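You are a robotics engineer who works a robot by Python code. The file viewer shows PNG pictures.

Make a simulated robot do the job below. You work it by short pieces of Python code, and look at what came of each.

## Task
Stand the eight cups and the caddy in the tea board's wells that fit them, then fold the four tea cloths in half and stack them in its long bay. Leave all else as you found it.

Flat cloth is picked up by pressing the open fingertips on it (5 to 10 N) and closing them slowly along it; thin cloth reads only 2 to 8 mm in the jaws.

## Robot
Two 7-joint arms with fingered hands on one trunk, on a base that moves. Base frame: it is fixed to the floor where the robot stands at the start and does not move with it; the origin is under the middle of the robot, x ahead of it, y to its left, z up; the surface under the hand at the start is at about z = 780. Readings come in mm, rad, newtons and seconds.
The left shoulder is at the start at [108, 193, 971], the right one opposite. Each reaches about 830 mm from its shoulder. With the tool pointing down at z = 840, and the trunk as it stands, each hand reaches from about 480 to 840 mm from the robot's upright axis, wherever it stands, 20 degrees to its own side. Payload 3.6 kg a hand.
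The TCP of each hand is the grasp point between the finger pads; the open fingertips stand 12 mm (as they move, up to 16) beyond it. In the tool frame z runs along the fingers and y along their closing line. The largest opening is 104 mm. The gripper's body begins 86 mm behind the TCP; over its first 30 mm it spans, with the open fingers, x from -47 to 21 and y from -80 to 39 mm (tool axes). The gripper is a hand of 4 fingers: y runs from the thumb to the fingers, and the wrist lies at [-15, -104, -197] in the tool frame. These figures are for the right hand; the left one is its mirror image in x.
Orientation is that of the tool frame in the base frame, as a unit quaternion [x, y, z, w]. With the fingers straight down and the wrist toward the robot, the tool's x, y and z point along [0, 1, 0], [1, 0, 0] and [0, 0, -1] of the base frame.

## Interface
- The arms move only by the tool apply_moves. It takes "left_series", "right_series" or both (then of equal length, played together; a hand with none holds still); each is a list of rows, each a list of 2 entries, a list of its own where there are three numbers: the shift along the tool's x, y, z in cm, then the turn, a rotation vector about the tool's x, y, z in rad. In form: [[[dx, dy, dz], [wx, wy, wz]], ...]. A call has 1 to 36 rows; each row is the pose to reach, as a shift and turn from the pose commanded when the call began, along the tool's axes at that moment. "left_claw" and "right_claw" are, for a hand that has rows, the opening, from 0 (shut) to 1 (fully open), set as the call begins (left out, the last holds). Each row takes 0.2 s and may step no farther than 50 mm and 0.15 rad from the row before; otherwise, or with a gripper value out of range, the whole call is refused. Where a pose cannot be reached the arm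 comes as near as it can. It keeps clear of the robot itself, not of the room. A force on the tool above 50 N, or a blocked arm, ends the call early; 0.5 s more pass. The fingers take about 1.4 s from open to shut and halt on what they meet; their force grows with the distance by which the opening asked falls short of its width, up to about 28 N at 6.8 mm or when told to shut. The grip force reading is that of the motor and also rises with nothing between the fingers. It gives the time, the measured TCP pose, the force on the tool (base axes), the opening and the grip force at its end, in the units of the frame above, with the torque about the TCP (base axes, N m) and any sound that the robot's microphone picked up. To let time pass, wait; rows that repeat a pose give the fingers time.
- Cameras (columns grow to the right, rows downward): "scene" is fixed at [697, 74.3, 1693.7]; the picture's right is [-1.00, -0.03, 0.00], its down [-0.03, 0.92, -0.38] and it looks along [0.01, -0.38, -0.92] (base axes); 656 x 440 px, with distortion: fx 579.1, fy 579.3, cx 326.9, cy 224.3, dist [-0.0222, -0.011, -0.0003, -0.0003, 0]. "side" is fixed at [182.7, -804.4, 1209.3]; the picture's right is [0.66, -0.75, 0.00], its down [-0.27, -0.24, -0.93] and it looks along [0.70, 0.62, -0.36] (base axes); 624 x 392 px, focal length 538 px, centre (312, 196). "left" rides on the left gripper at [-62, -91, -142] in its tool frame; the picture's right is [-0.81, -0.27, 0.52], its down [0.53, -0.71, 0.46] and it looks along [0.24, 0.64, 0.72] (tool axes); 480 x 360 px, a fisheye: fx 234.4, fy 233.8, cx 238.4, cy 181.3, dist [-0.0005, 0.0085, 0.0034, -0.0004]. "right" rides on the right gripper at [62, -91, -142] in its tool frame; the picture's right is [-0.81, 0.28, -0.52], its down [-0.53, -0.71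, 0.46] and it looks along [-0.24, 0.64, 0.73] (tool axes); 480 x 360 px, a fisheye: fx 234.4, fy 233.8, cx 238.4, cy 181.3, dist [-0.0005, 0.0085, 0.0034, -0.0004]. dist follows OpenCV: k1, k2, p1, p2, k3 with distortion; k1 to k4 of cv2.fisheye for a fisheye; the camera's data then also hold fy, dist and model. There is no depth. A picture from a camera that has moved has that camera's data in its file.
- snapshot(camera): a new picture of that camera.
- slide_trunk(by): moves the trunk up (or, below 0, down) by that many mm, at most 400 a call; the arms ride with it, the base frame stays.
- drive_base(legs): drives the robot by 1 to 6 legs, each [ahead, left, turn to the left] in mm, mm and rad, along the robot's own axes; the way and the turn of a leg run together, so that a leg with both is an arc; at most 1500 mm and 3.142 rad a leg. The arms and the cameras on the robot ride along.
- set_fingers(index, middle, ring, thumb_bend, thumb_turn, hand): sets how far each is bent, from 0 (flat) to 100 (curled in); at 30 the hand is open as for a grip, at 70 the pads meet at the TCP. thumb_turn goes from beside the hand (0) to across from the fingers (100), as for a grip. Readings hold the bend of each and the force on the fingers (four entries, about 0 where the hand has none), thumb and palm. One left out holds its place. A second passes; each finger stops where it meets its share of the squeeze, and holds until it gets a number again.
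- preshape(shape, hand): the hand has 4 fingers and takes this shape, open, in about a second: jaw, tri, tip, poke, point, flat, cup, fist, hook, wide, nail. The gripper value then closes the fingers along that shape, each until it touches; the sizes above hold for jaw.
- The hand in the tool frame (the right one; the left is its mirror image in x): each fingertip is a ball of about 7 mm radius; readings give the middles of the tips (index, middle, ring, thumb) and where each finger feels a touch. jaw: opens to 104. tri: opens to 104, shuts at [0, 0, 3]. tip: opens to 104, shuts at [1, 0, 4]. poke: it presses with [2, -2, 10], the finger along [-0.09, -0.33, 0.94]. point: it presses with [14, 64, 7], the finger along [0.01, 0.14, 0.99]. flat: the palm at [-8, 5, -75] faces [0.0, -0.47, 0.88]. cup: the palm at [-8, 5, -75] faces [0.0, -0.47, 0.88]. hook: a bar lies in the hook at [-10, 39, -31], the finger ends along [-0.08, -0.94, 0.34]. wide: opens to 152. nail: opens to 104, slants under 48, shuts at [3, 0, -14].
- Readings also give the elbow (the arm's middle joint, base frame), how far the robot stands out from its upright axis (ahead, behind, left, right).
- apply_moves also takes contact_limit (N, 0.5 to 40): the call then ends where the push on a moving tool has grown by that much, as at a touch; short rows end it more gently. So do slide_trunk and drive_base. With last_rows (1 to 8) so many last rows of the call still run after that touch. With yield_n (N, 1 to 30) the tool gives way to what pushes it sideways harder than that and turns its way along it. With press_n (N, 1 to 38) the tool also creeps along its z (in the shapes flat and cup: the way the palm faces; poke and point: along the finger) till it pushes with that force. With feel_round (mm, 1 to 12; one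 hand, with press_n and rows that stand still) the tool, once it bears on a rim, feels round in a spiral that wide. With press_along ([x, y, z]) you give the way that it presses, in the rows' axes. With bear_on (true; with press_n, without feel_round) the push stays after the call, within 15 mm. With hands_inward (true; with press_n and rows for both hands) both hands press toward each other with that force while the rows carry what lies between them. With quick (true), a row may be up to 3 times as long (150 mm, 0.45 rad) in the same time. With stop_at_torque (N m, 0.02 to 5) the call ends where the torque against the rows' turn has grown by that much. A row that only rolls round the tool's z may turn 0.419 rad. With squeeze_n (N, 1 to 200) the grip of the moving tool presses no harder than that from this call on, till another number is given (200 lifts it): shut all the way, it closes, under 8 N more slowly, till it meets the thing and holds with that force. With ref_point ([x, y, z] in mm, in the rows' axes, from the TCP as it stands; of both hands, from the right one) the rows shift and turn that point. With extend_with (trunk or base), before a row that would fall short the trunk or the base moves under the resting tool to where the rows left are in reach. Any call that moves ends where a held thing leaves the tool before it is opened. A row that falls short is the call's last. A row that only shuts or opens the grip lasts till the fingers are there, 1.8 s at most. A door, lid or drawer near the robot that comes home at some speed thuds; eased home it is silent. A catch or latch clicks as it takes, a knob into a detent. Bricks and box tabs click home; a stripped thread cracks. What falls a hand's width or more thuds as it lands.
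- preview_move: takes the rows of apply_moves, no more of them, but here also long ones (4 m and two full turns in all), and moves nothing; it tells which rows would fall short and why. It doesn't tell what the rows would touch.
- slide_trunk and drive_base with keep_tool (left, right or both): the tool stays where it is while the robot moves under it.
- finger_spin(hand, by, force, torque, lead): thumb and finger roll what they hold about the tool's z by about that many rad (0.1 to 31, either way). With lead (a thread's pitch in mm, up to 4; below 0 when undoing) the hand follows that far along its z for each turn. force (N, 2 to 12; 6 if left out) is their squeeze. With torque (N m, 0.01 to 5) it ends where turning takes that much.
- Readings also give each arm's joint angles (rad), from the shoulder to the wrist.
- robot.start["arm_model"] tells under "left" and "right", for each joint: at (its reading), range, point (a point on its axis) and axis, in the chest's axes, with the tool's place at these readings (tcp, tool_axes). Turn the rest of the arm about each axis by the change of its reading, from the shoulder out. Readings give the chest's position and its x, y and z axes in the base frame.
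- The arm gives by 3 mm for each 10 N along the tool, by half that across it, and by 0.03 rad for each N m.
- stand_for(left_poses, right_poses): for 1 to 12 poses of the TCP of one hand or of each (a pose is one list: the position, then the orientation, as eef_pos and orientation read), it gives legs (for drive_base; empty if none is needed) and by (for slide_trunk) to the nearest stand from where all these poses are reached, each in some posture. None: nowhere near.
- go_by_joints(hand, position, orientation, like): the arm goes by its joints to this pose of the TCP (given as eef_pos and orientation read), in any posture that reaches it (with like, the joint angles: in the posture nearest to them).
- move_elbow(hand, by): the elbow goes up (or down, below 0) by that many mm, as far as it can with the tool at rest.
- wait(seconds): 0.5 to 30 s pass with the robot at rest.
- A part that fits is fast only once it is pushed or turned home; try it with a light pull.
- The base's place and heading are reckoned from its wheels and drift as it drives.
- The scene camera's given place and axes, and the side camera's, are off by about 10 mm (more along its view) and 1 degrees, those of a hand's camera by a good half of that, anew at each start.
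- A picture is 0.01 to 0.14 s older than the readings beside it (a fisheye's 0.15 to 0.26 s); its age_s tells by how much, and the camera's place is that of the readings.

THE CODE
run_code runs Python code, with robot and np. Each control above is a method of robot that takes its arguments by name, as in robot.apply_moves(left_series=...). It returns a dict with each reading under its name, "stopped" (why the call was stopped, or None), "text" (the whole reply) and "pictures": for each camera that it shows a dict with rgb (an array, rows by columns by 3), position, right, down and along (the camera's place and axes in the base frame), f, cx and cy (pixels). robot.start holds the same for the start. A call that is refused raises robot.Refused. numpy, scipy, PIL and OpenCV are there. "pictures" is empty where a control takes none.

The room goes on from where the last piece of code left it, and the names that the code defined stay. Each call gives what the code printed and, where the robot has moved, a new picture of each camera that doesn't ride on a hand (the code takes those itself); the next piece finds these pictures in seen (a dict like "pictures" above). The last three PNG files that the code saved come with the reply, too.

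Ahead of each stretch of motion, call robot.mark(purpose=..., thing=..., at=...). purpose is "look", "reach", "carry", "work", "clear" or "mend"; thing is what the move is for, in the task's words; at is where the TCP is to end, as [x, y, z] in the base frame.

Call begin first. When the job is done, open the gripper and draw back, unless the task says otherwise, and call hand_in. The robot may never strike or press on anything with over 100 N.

Request:
begin()

```text
The code runs in /workdir/runs/start0.
time_s: 0.0
left_eef_pos: [575.0, 88.6, 1017.5]
left_orientation: [0.707, 0.707, 0.0, 0.0]
left_force: [0.0, 0.0, 0.0]
left_ft_torque: [0.0, 0.0, 0.0]
left_finger_gap: 103.7
left_grasp_force: 0.0
left_shape: jaw
left_bend: [30.0, 30.0, 30.0, 30.0, 97.0]
left_finger forces: [0.1, 0.1, 0.0, 0.0, 0.0, 0.0]
left_fingertips: [[-6.1, 57.9, 3.3], [10.5, 59.3, 3.9], [28.2, 59.7, -0.3], [-0.2, -59.1, 2.0]]
left_joint angles: [2.367, 0.442, -0.88, 1.674, 1.086, -2.011, 0.951]
left_elbow: [396.0, 306.0, 1021.0]
right_eef_pos: [469.6, -336.0, 1009.1]
right_orientation: [0.706, 0.708, 0.0, 0.001]
right_force: [0.0, 0.0, 0.0]
right_ft_torque: [0.0, 0.0, 0.0]
right_finger_gap: 103.7
right_grasp_force: 0.1
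right_shape: jaw
right_bend: [30.0, 30.0, 30.0, 30.0, 97.0]
right_finger forces: [0.1, 0.1, 0.0, 0.0, 0.0, 0.1]
right_fingertips: [[5.6, 58.3, 3.3], [-10.8, 59.1, 4.6], [-28.6, 59.7, 0.9], [-0.5, -58.6, 1.5]]
right_joint angles: [2.065, 1.15, -0.415, 1.963, 1.401, -2.011, 0.586]
right_elbow: [249.0, -473.0, 971.0]
trunk travel left (down, up): [-200.0, 336.0]
robot x, y, heading: [-0.0, -1.0, 0.0]
stands out: [650.0, 300.0, 380.0, 550.0]
chest position: [93.0, -0.0, 983.8]
chest axes: [[0.7722, 0.0, -0.6354], [0.0, 1.0, 0.0], [0.6354, 0.0, 0.7722]]
at 0 s; pictures: scene, side
```

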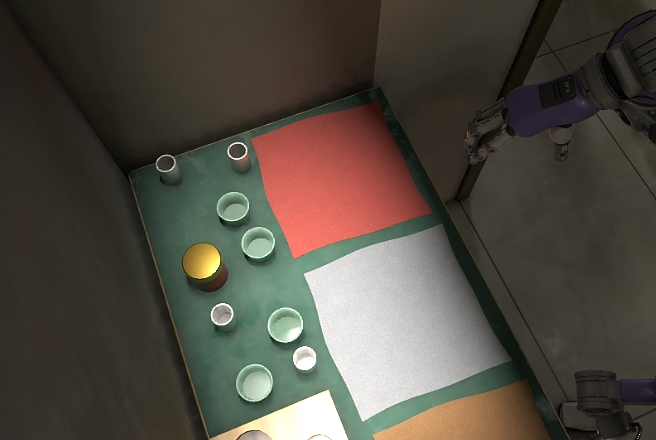

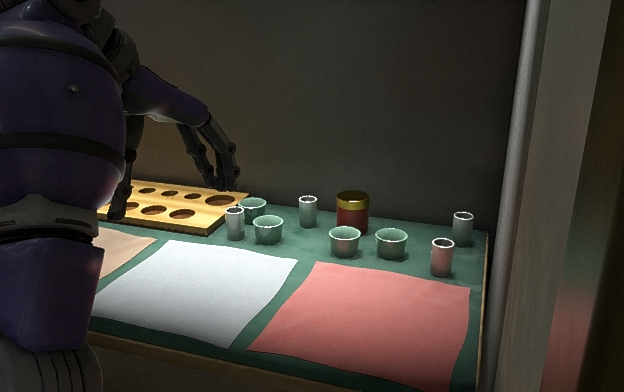

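```python
import numpy as np, cv2, json
from PIL import Image
print(robot.start.keys())
print(robot.start['arm_model'])
P={}
for c in ['scene','side','left','right']:
    r=robot.snapshot(camera=c)
    p=r['pictures'][c]
    P[c]=p
    print(c,{k:v for k,v in p.items() if k!='rgb'})
def save(name,img,s=1):
    im=Image.fromarray(np.asarray(img).astype(np.uint8))
    if s!=1: im=im.resize((int(im.width*s),int(im.height*s)),Image.LANCZOS)
    im.save(name)
save('l0.png',P['left']['rgb'],2)
save('r0.png',P['right']['rgb'],2)
save('sc0.png',P['scene']['rgb'],2)
print([m for m in dir(robot) if not m.startswith('_')])
```

```text
dict_keys(['stopped', 'text', 'time_s', 'left_eef_pos', 'left_orientation', 'left_force', 'left_ft_torque', 'left_finger_gap', 'left_grasp_force', 'left_shape', 'left_bend', 'left_finger forces', 'left_fingertips', 'left_joint angles', 'left_elbow', 'right_eef_pos', 'right_orientation', 'right_force', 'right_ft_torque', 'right_finger_gap', 'right_grasp_force', 'right_shape', 'right_bend', 'right_finger forces', 'right_fingertips', 'right_joint angles', 'right_elbow', 'trunk travel left (down, up)', 'robot x, y, heading', 'stands out', 'chest position', 'chest axes', 'pictures', 'arm_model'])
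{'left': {'at': [2.36702, 0.44122, -0.87895, 1.67464, 1.08594, -2.0101, 0.95155], 'range': [[-1.15192, 2.96706], [-0.40143, 2.56563], [-2.56563, 2.56563], [0.03491, 2.51327], [-2.86234, 2.86234], [-2.00713, 2.00713], [-3.00197, 3.00197]], 'point': [[20.0, 124.6, 0.0], [20.0, 192.6, 0.0], [79.2, 232.6, 60.5], [210.7, 305.5, 221.5], [201.6, 247.9, 298.6], [144.8, 103.6, 418.2], [198.3, 103.6, 405.3]], 'axis': [[0.0, -1.0, 0.0], [-0.7147, 0.0, 0.6994], [-0.6324, -0.427, -0.6463], [0.7409, -0.5769, -0.3439], [0.2903, 0.7368, -0.6106], [-0.1905, -0.5808, -0.7915], [-0.9722, -0.0002, 0.2341]], 'slides': [False, False, False, False, False, False, False], 'tcp': [350.8, 88.6, 332.3], 'tool_axes': [[-0.0003, 1.0, -0.0004], [0.772, 0.0005, 0.6356], [0.6356, -0.0001, -0.772]]}, 'right': {'at': [2.06472, 1.15104, -0.41574, 1.96384, 1.40132, -2.0101, 0.58591], 'range': [[-1.15192, 2.96706], [-0.40143, 2.56563], [-2.56563, 2.56563], [0.03491, 2.51327], [-2.86234, 2.86234], [-2.00713, 2.00713], [-3.00197, 3.00197]], 'point': [[20.0, -124.6, 0.0], [20.0, -192.6, 0.0], [53.6, -278.1, 18.1], [128.8, -472.7, 88.9], [115.3, -449.2, 181.7], [68.7, -351.0, 344.5], [122.1, -351.0, 331.7]], 'axis': [[0.0, -1.0, 0.0], [0.4741, 0.0, -0.8805], [0.3589, -0.9132, 0.1933], [-0.927, -0.3729, -0.0405], [-0.2381, 0.5018, 0.8316], [0.1293, -0.8322, 0.5392], [0.9725, 0.0001, -0.2331]], 'slides': [False, False, False, False, False, False, False], 'tcp': [274.7, -336.0, 258.8], 'tool_axes': [[-0.0005, 1.0, -0.0017], [0.7714, 0.0015, 0.6364], [0.6364, -0.001, -0.7714]]}}
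scene {'position': array([ 697. ,   74.3, 1693.7]), 'right': array([-0.9994, -0.0339,  0.    ]), 'down': array([-0.0313,  0.9238, -0.3815]), 'along': array([ 0.0129, -0.3813, -0.9244]), 'f': 579.1, 'cx': 326.9, 'cy': 224.3, 'fy': 579.3, 'dist': array([-0.0222, -0.011 , -0.0003, -0.0003,  0.    ]), 'model': 'radial', 'age_s': 0.038}
side {'position': array([ 182.7, -804.4, 1209.3]), 'right': array([ 0.6644, -0.7474,  0.    ]), 'down': array([-0.2697, -0.2397, -0.9326]), 'along': array([ 0.697 ,  0.6197, -0.3608]), 'f': 538.5, 'cx': 312.0, 'cy': 196.0, 'age_s': 0.035}
left {'position': array([ 484.1,   26.4, 1159.5]), 'right': array([-0.2742, -0.81  , -0.5184]), 'down': array([-0.7136,  0.5327, -0.4549]), 'along': array([ 0.6446,  0.2451, -0.7242]), 'f': 234.4, 'cx': 238.4, 'cy': 181.3, 'fy': 233.8, 'dist': array([-0.0005,  0.0085,  0.0034, -0.0004]), 'model': 'fisheye', 'age_s': 0.207}
right {'position': array([ 378.9, -273.4, 1151.5]), 'right': array([ 0.2759, -0.81  ,  0.5175]), 'down': array([-0.7118, -0.5339, -0.4563]), 'along': array([ 0.6459, -0.2425, -0.7238]), 'f': 234.4, 'cx': 238.4, 'cy': 181.3, 'fy': 233.8, 'dist': array([-0.0005,  0.0085,  0.0034, -0.0004]), 'model': 'fisheye', 'age_s': 0.164}
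['Refused', 'start']
at 0 s; pictures: l0.png, r0.png, sc0.png
```

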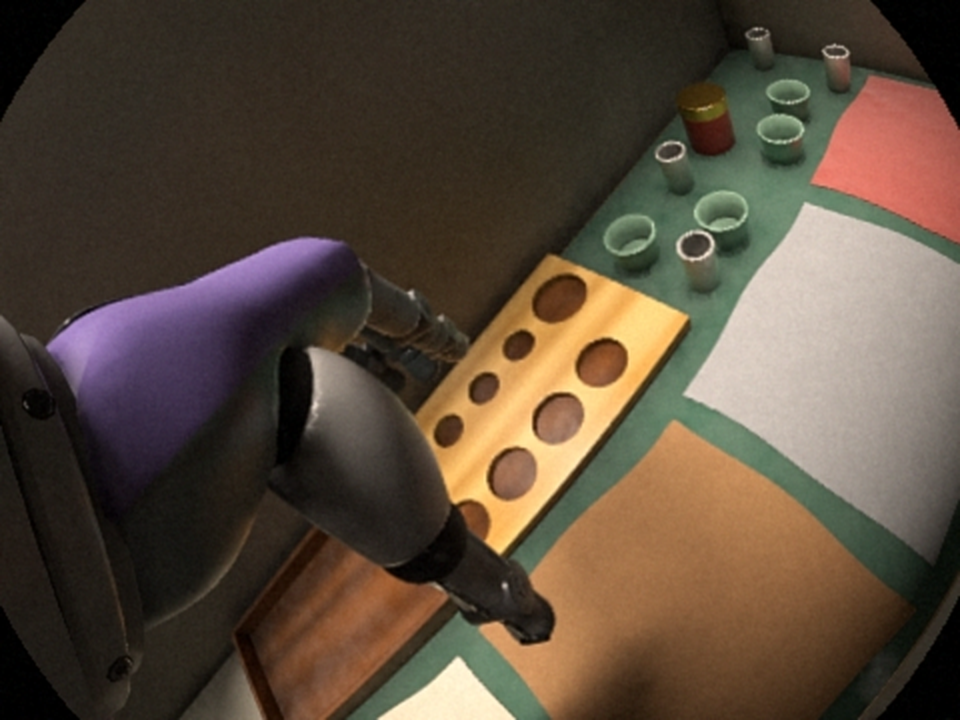

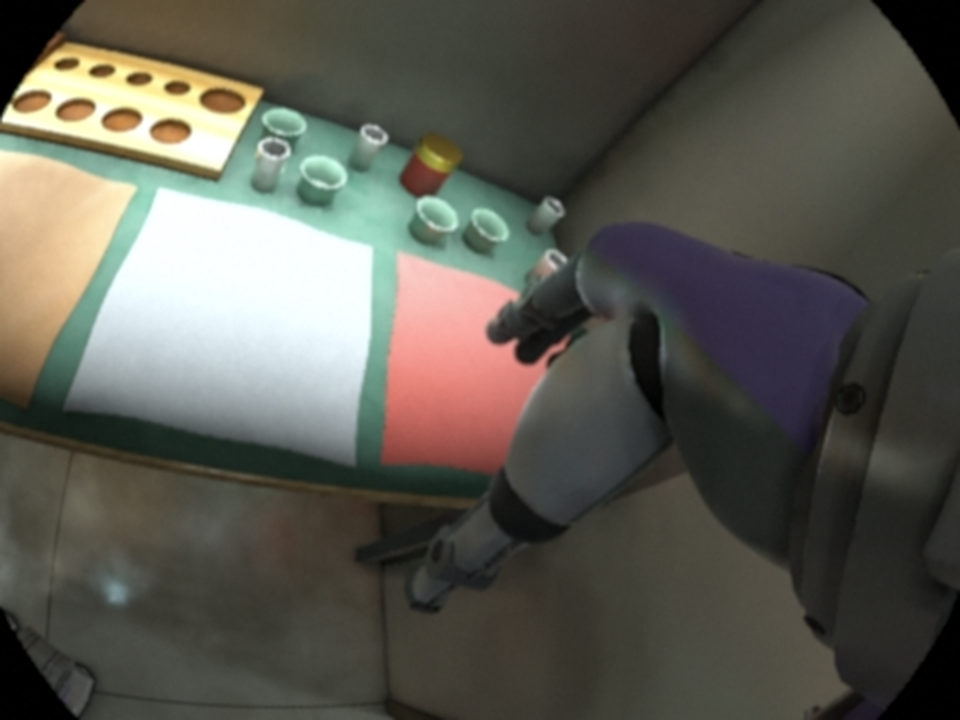

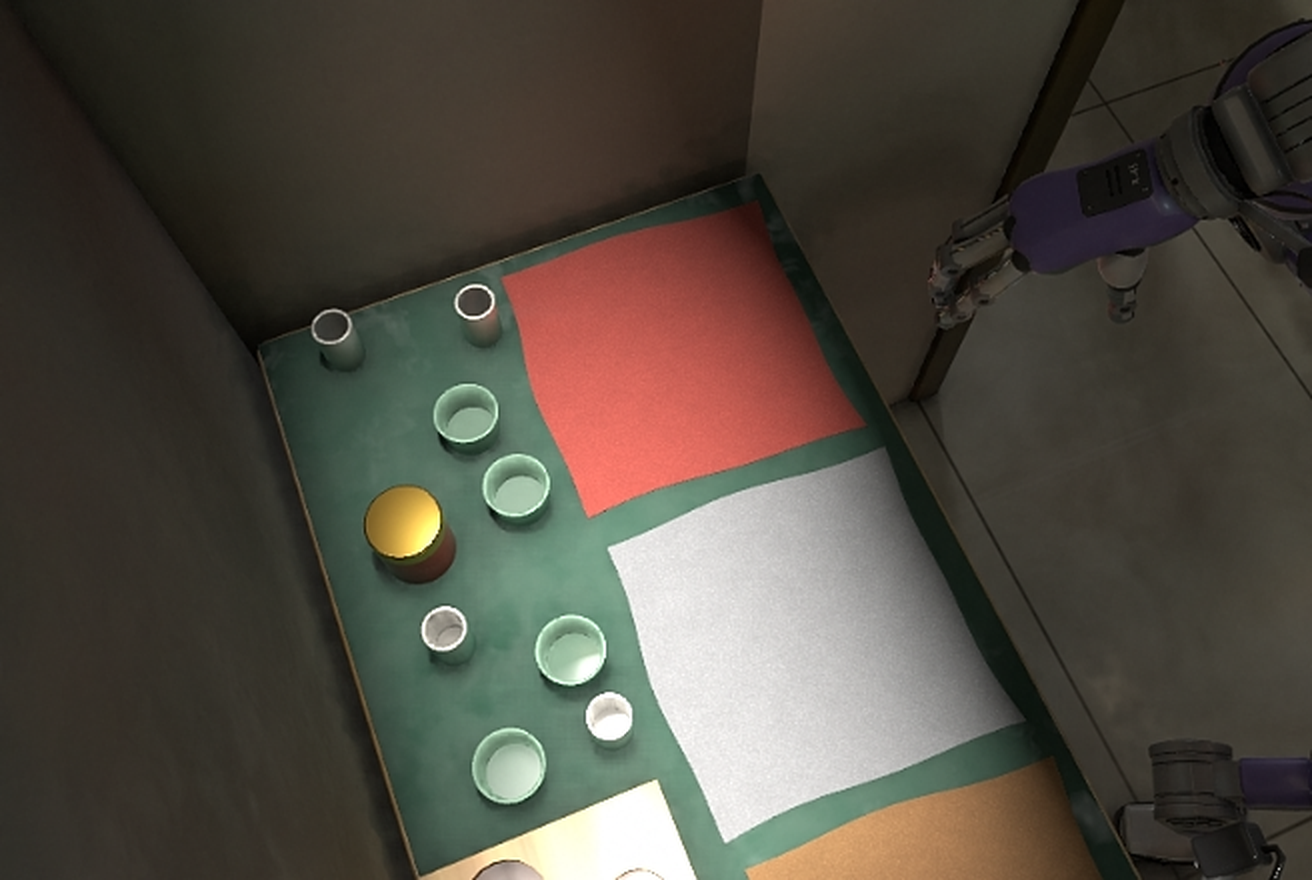

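```python
from scipy.spatial.transform import Rotation as Rot
def camR(p): return np.array([p['right'],p['down'],p['along']],float)
def proj(p,X):
    X=np.asarray(X,float); sh=X.shape[:-1]; X=X.reshape(-1,3)
    Y=(X-np.asarray(p['position']))@camR(p).T
    fx=p['f']; fy=p.get('fy',fx); m=p.get('model',None)
    if m=='fisheye':
        r=np.hypot(Y[:,0],Y[:,1]); th=np.arctan2(r,Y[:,2]); k=p['dist']
        td=th*(1+k[0]*th**2+k[1]*th**4+k[2]*th**6+k[3]*th**8)
        s=td/np.maximum(r,1e-9); x=Y[:,0]*s; y=Y[:,1]*s
        bad=th>1.45
    else:
        z=np.maximum(Y[:,2],1e-6); x=Y[:,0]/z; y=Y[:,1]/z; bad=(Y[:,2]<=1)|(np.hypot(x,y)>1.2)
        if m=='radial':
            k1,k2,p1,p2,k3=p['dist']; r2=x*x+y*y; f=1+k1*r2+k2*r2**2+k3*r2**3
            x,y=x*f+2*p1*x*y+p2*(r2+2*x*x), y*f+p1*(r2+2*y*y)+2*p2*x*y
    u=np.stack([fx*x+p['cx'],fy*y+p['cy']],-1); u[bad]=-1e4
    return u.reshape(sh+(2,))
def ray(p,uv):
    uv=np.asarray(uv,float); sh=uv.shape[:-1]; uv=uv.reshape(-1,2)
    fx=p['f']; fy=p.get('fy',fx); m=p.get('model',None)
    x=(uv[:,0]-p['cx'])/fx; y=(uv[:,1]-p['cy'])/fy
    if m=='fisheye':
        td=np.hypot(x,y); th=td.copy(); k=p['dist']
        for i in range(20): th=td/(1+k[0]*th**2+k[1]*th**4+k[2]*th**6+k[3]*th**8)
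        s=np.sin(th)/np.maximum(td,1e-9); d=np.stack([x*s,y*s,np.cos(th)],-1)
    else:
        if m=='radial':
            k1,k2,p1,p2,k3=p['dist']; x0,y0=x.copy(),y.copy()
            for i in range(20):
                r2=x*x+y*y; f=1+k1*r2+k2*r2**2+k3*r2**3
                x,y=(x0-2*p1*x*y-p2*(r2+2*x*x))/f,(y0-p1*(r2+2*y*y)-2*p2*x*y)/f
        d=np.stack([x,y,np.ones_like(x)],-1); d/=np.linalg.norm(d,axis=1)[:,None]
    return (d@camR(p)).reshape(sh+(3,))
def onz(p,uv,z):
    d=ray(p,uv); o=np.asarray(p['position'],float)
    t=(z-o[2])/d[...,2]
    return o+d*t[...,None]
def ortho(p,z,x0,x1,y0,y1,s=1.0,grid=100):
    # picture up = +x, picture left = +y
    xs=np.arange(x1,x0,-1/s); ys=np.arange(y1,y0,-1/s)
    X,Y=np.meshgrid(xs,ys,indexing='ij')
    uv=proj(p,np.stack([X,Y,np.full_like(X,z)],-1)).astype(np.float32)
    im=cv2.remap(np.ascontiguousarray(p['rgb']).astype(np.uint8),uv[...,0],uv[...,1],cv2.INTER_CUBIC)
    if grid:
        for x in np.arange(np.ceil(x0/grid)*grid,x1,grid):
            r=int((x1-x)*s); cv2.line(im,(0,r),(12,r),(255,255,0),1); cv2.putText(im,str(int(x)),(14,r+4),0,0.4,(255,255,0),1)
            for y in np.arange(np.ceil(y0/grid)*grid,y1,grid):
                c=int((y1-y)*s); cv2.drawMarker(im,(c,r),(0,255,255),cv2.MARKER_CROSS,5,1)
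        for y in np.arange(np.ceil(y0/grid)*grid,y1,grid):
            c=int((y1-y)*s); cv2.putText(im,str(int(y)),(c-12,12),0,0.4,(255,255,0),1)
    return im
save('o1.png',ortho(P['scene'],780,200,1200,-800,800,0.8))
save('o2.png',ortho(P['left'],780,200,1200,-800,800,0.8))
save('o3.png',ortho(P['right'],780,200,1200,-800,800,0.8))
```

```text
at 0 s; pictures: o1.png, o2.png, o3.png
```

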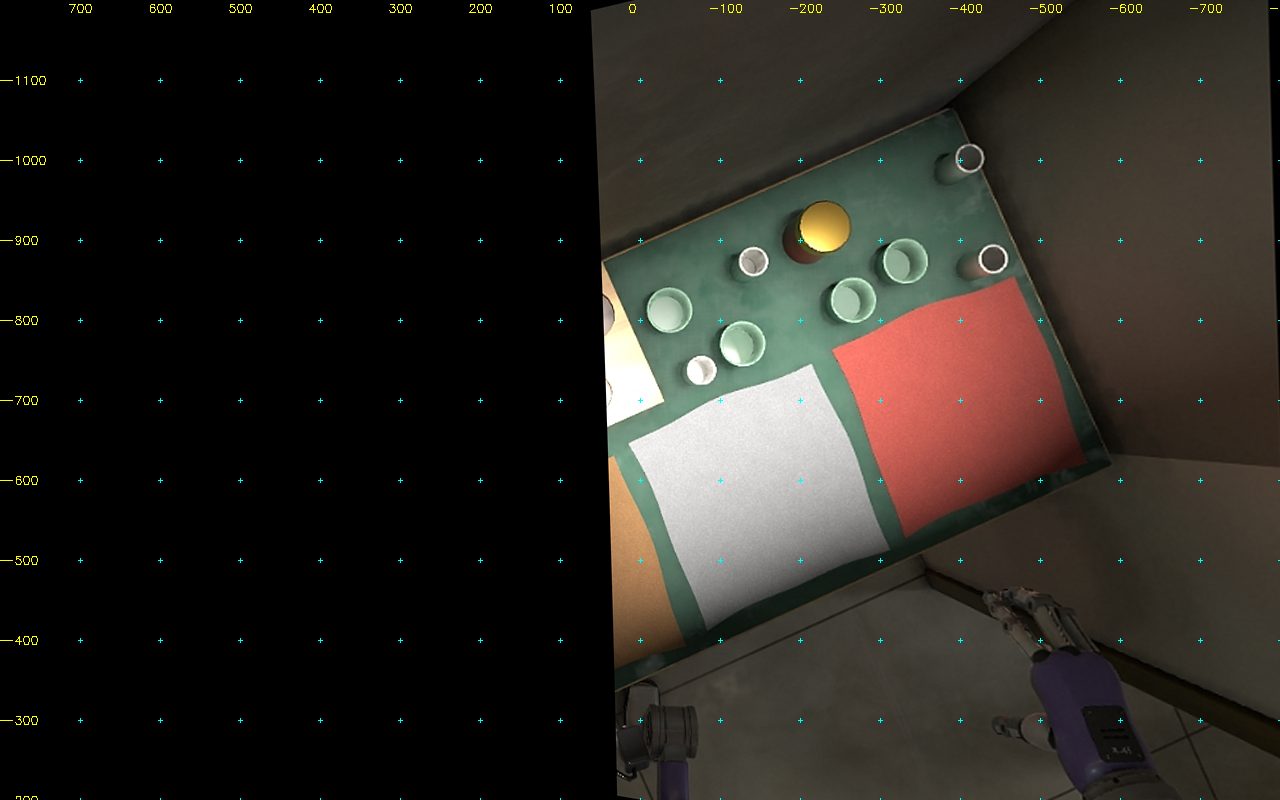

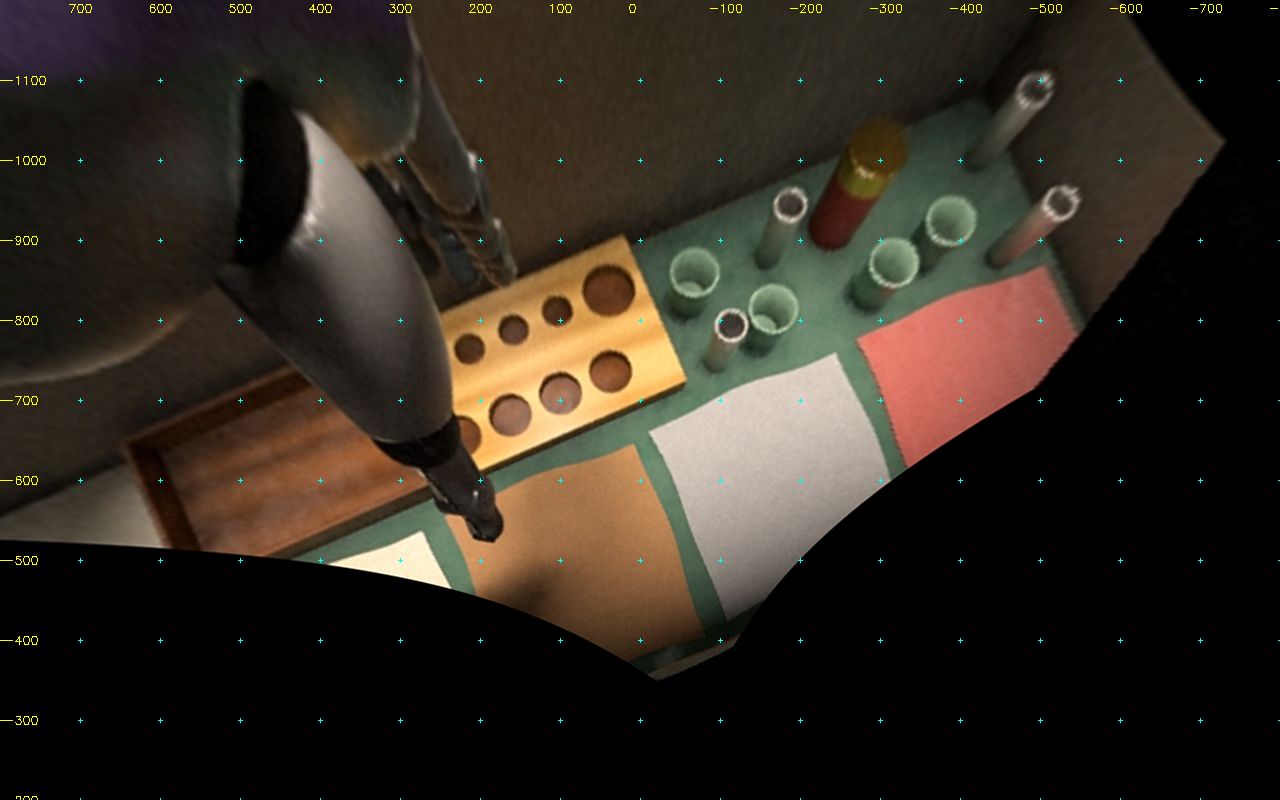

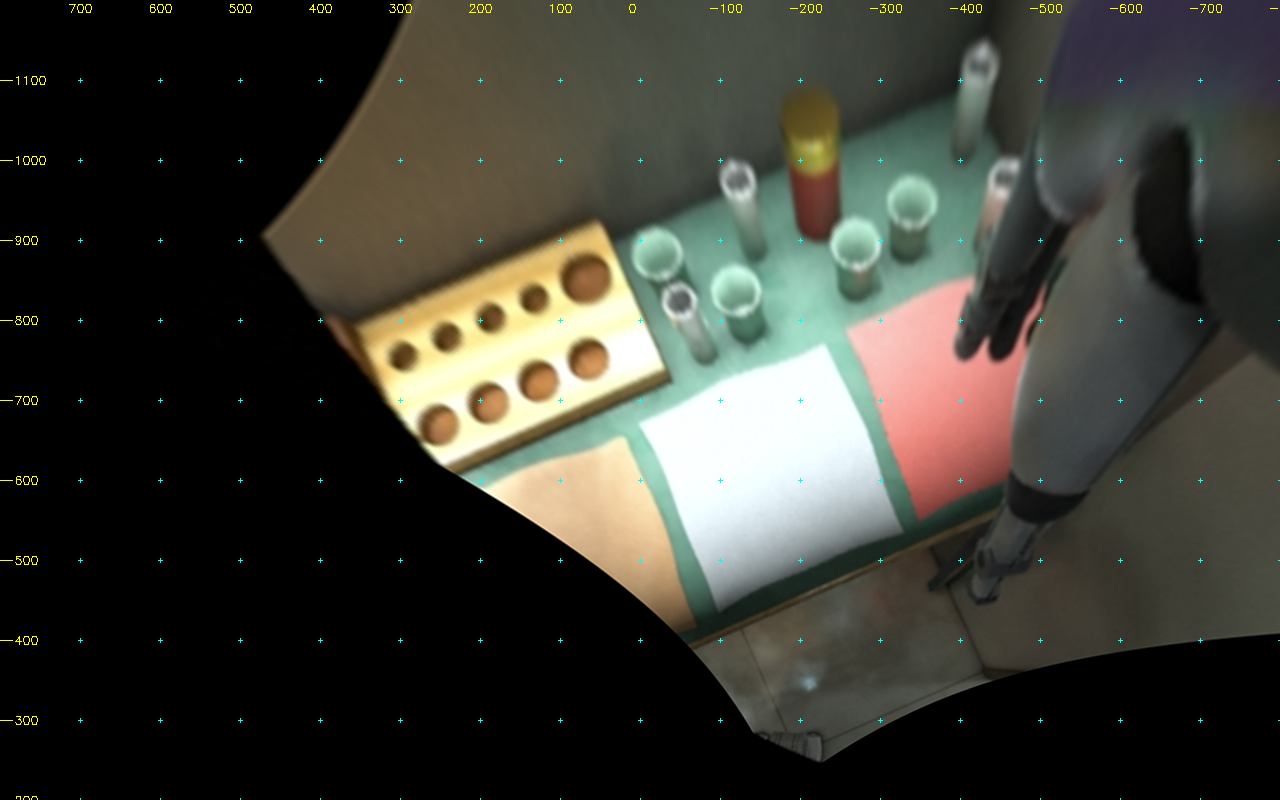

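```python
def crop(p,x0,y0,x1,y1,s,gamma=1.0,grid=10,marks=None):
    im=np.asarray(p['rgb'] if isinstance(p,dict) else p).astype(np.float32)
    if gamma!=1: im=255*(im/255)**gamma
    W,H=int((x1-x0)*s),int((y1-y0)*s)
    U,V=np.meshgrid((np.arange(W)+.5)/s+x0-.5+0.0,(np.arange(H)+.5)/s+y0-.5+0.0)
    out=np.clip(cv2.remap(im,U.astype(np.float32),V.astype(np.float32),cv2.INTER_CUBIC),0,255).astype(np.uint8).copy()
    f=lambda u,v:(int(round((u-x0+.5)*s-.5)),int(round((v-y0+.5)*s-.5)))
    if grid:
        for u in range(int(np.ceil(x0/grid)*grid),int(x1),grid):
            c=f(u,0)[0]; cv2.line(out,(c,0),(c,6),(255,255,0),1)
            if u%(2*grid)==0: cv2.putText(out,str(u),(c-10,18),0,0.35,(255,255,0),1)
        for v in range(int(np.ceil(y0/grid)*grid),int(y1),grid):
            r=f(0,v)[1]; cv2.line(out,(0,r),(6,r),(255,255,0),1)
            if v%(2*grid)==0: cv2.putText(out,str(v),(8,r+4),0,0.35,(255,255,0),1)
    if marks is not None:
        for m in marks:
            m=np.asarray(m,float)
            if m.ndim==1: cv2.drawMarker(out,f(*m),(255,0,255),cv2.MARKER_CROSS,9,1)
            else:
                for q in m:
                    if q[0]>-1e3: cv2.circle(out,f(*q),1,(255,0,255),-1)
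    return out
save('a.png',crop(P['side'],80,170,500,392,3.5,0.7))
save('b.png',crop(P['scene'],110,80,330,440,3.5,0.8))
save('c.png',crop(P['left'],100,0,480,360,3.3,0.7))
```

```text
at 0 s; pictures: a.png, b.png, c.png
```

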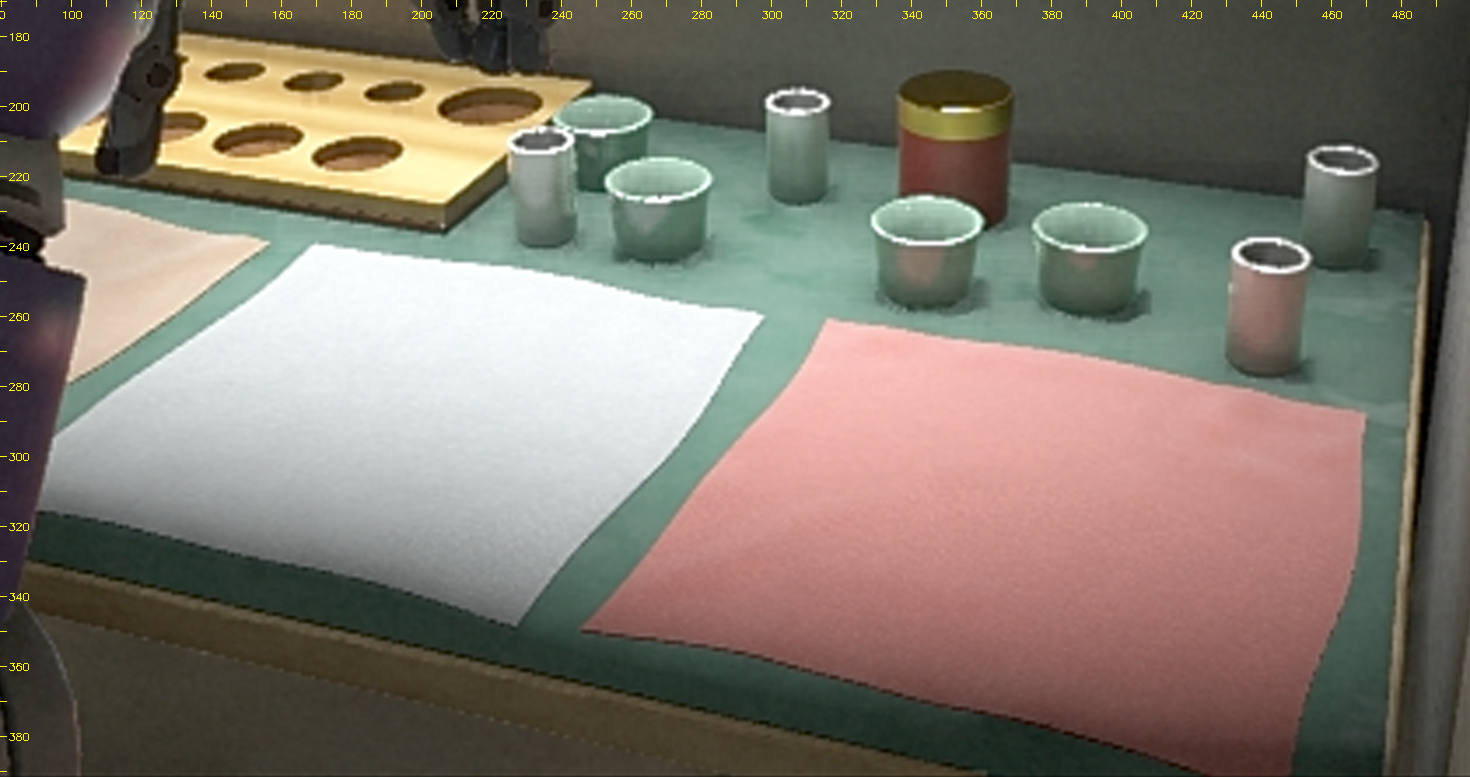

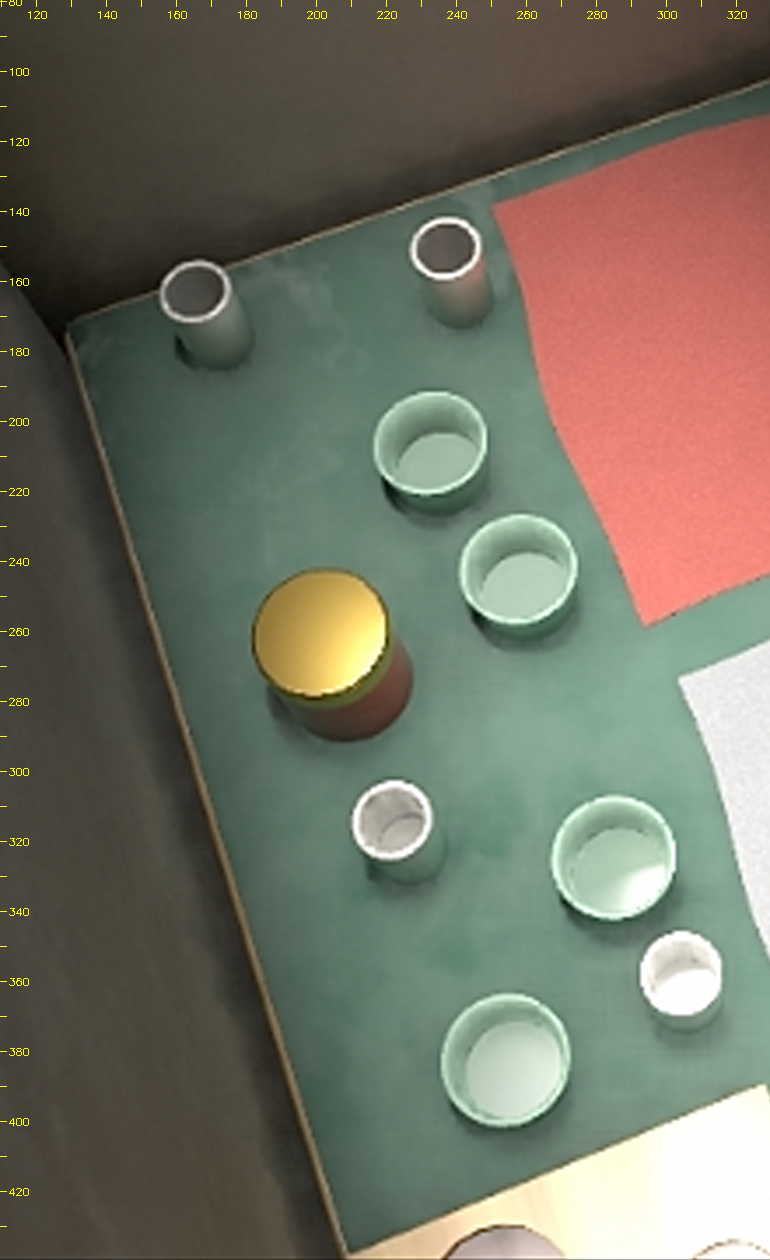

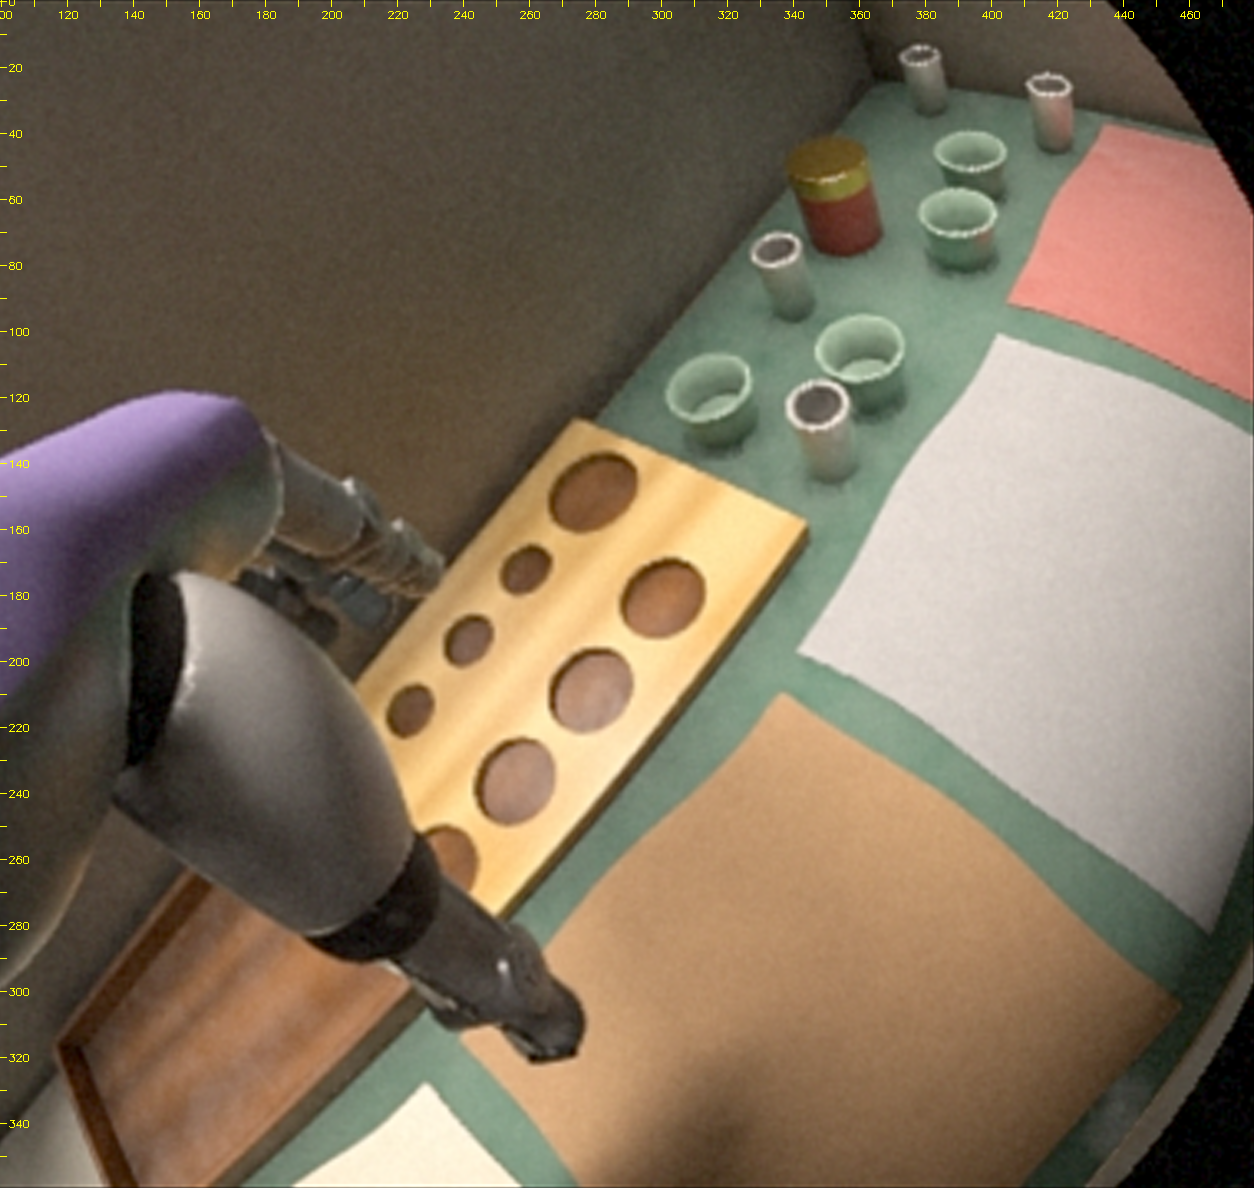

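```python
save('a.png',crop(P['right'],0,0,320,260,4.4,1.0))
save('b.png',crop(P['scene'],280,70,600,440,3.3,0.7))
save('c.png',crop(P['side'],0,0,624,392,2.2,0.5,grid=20))
```

```text
at 0 s; pictures: a.png, b.png, c.png
```

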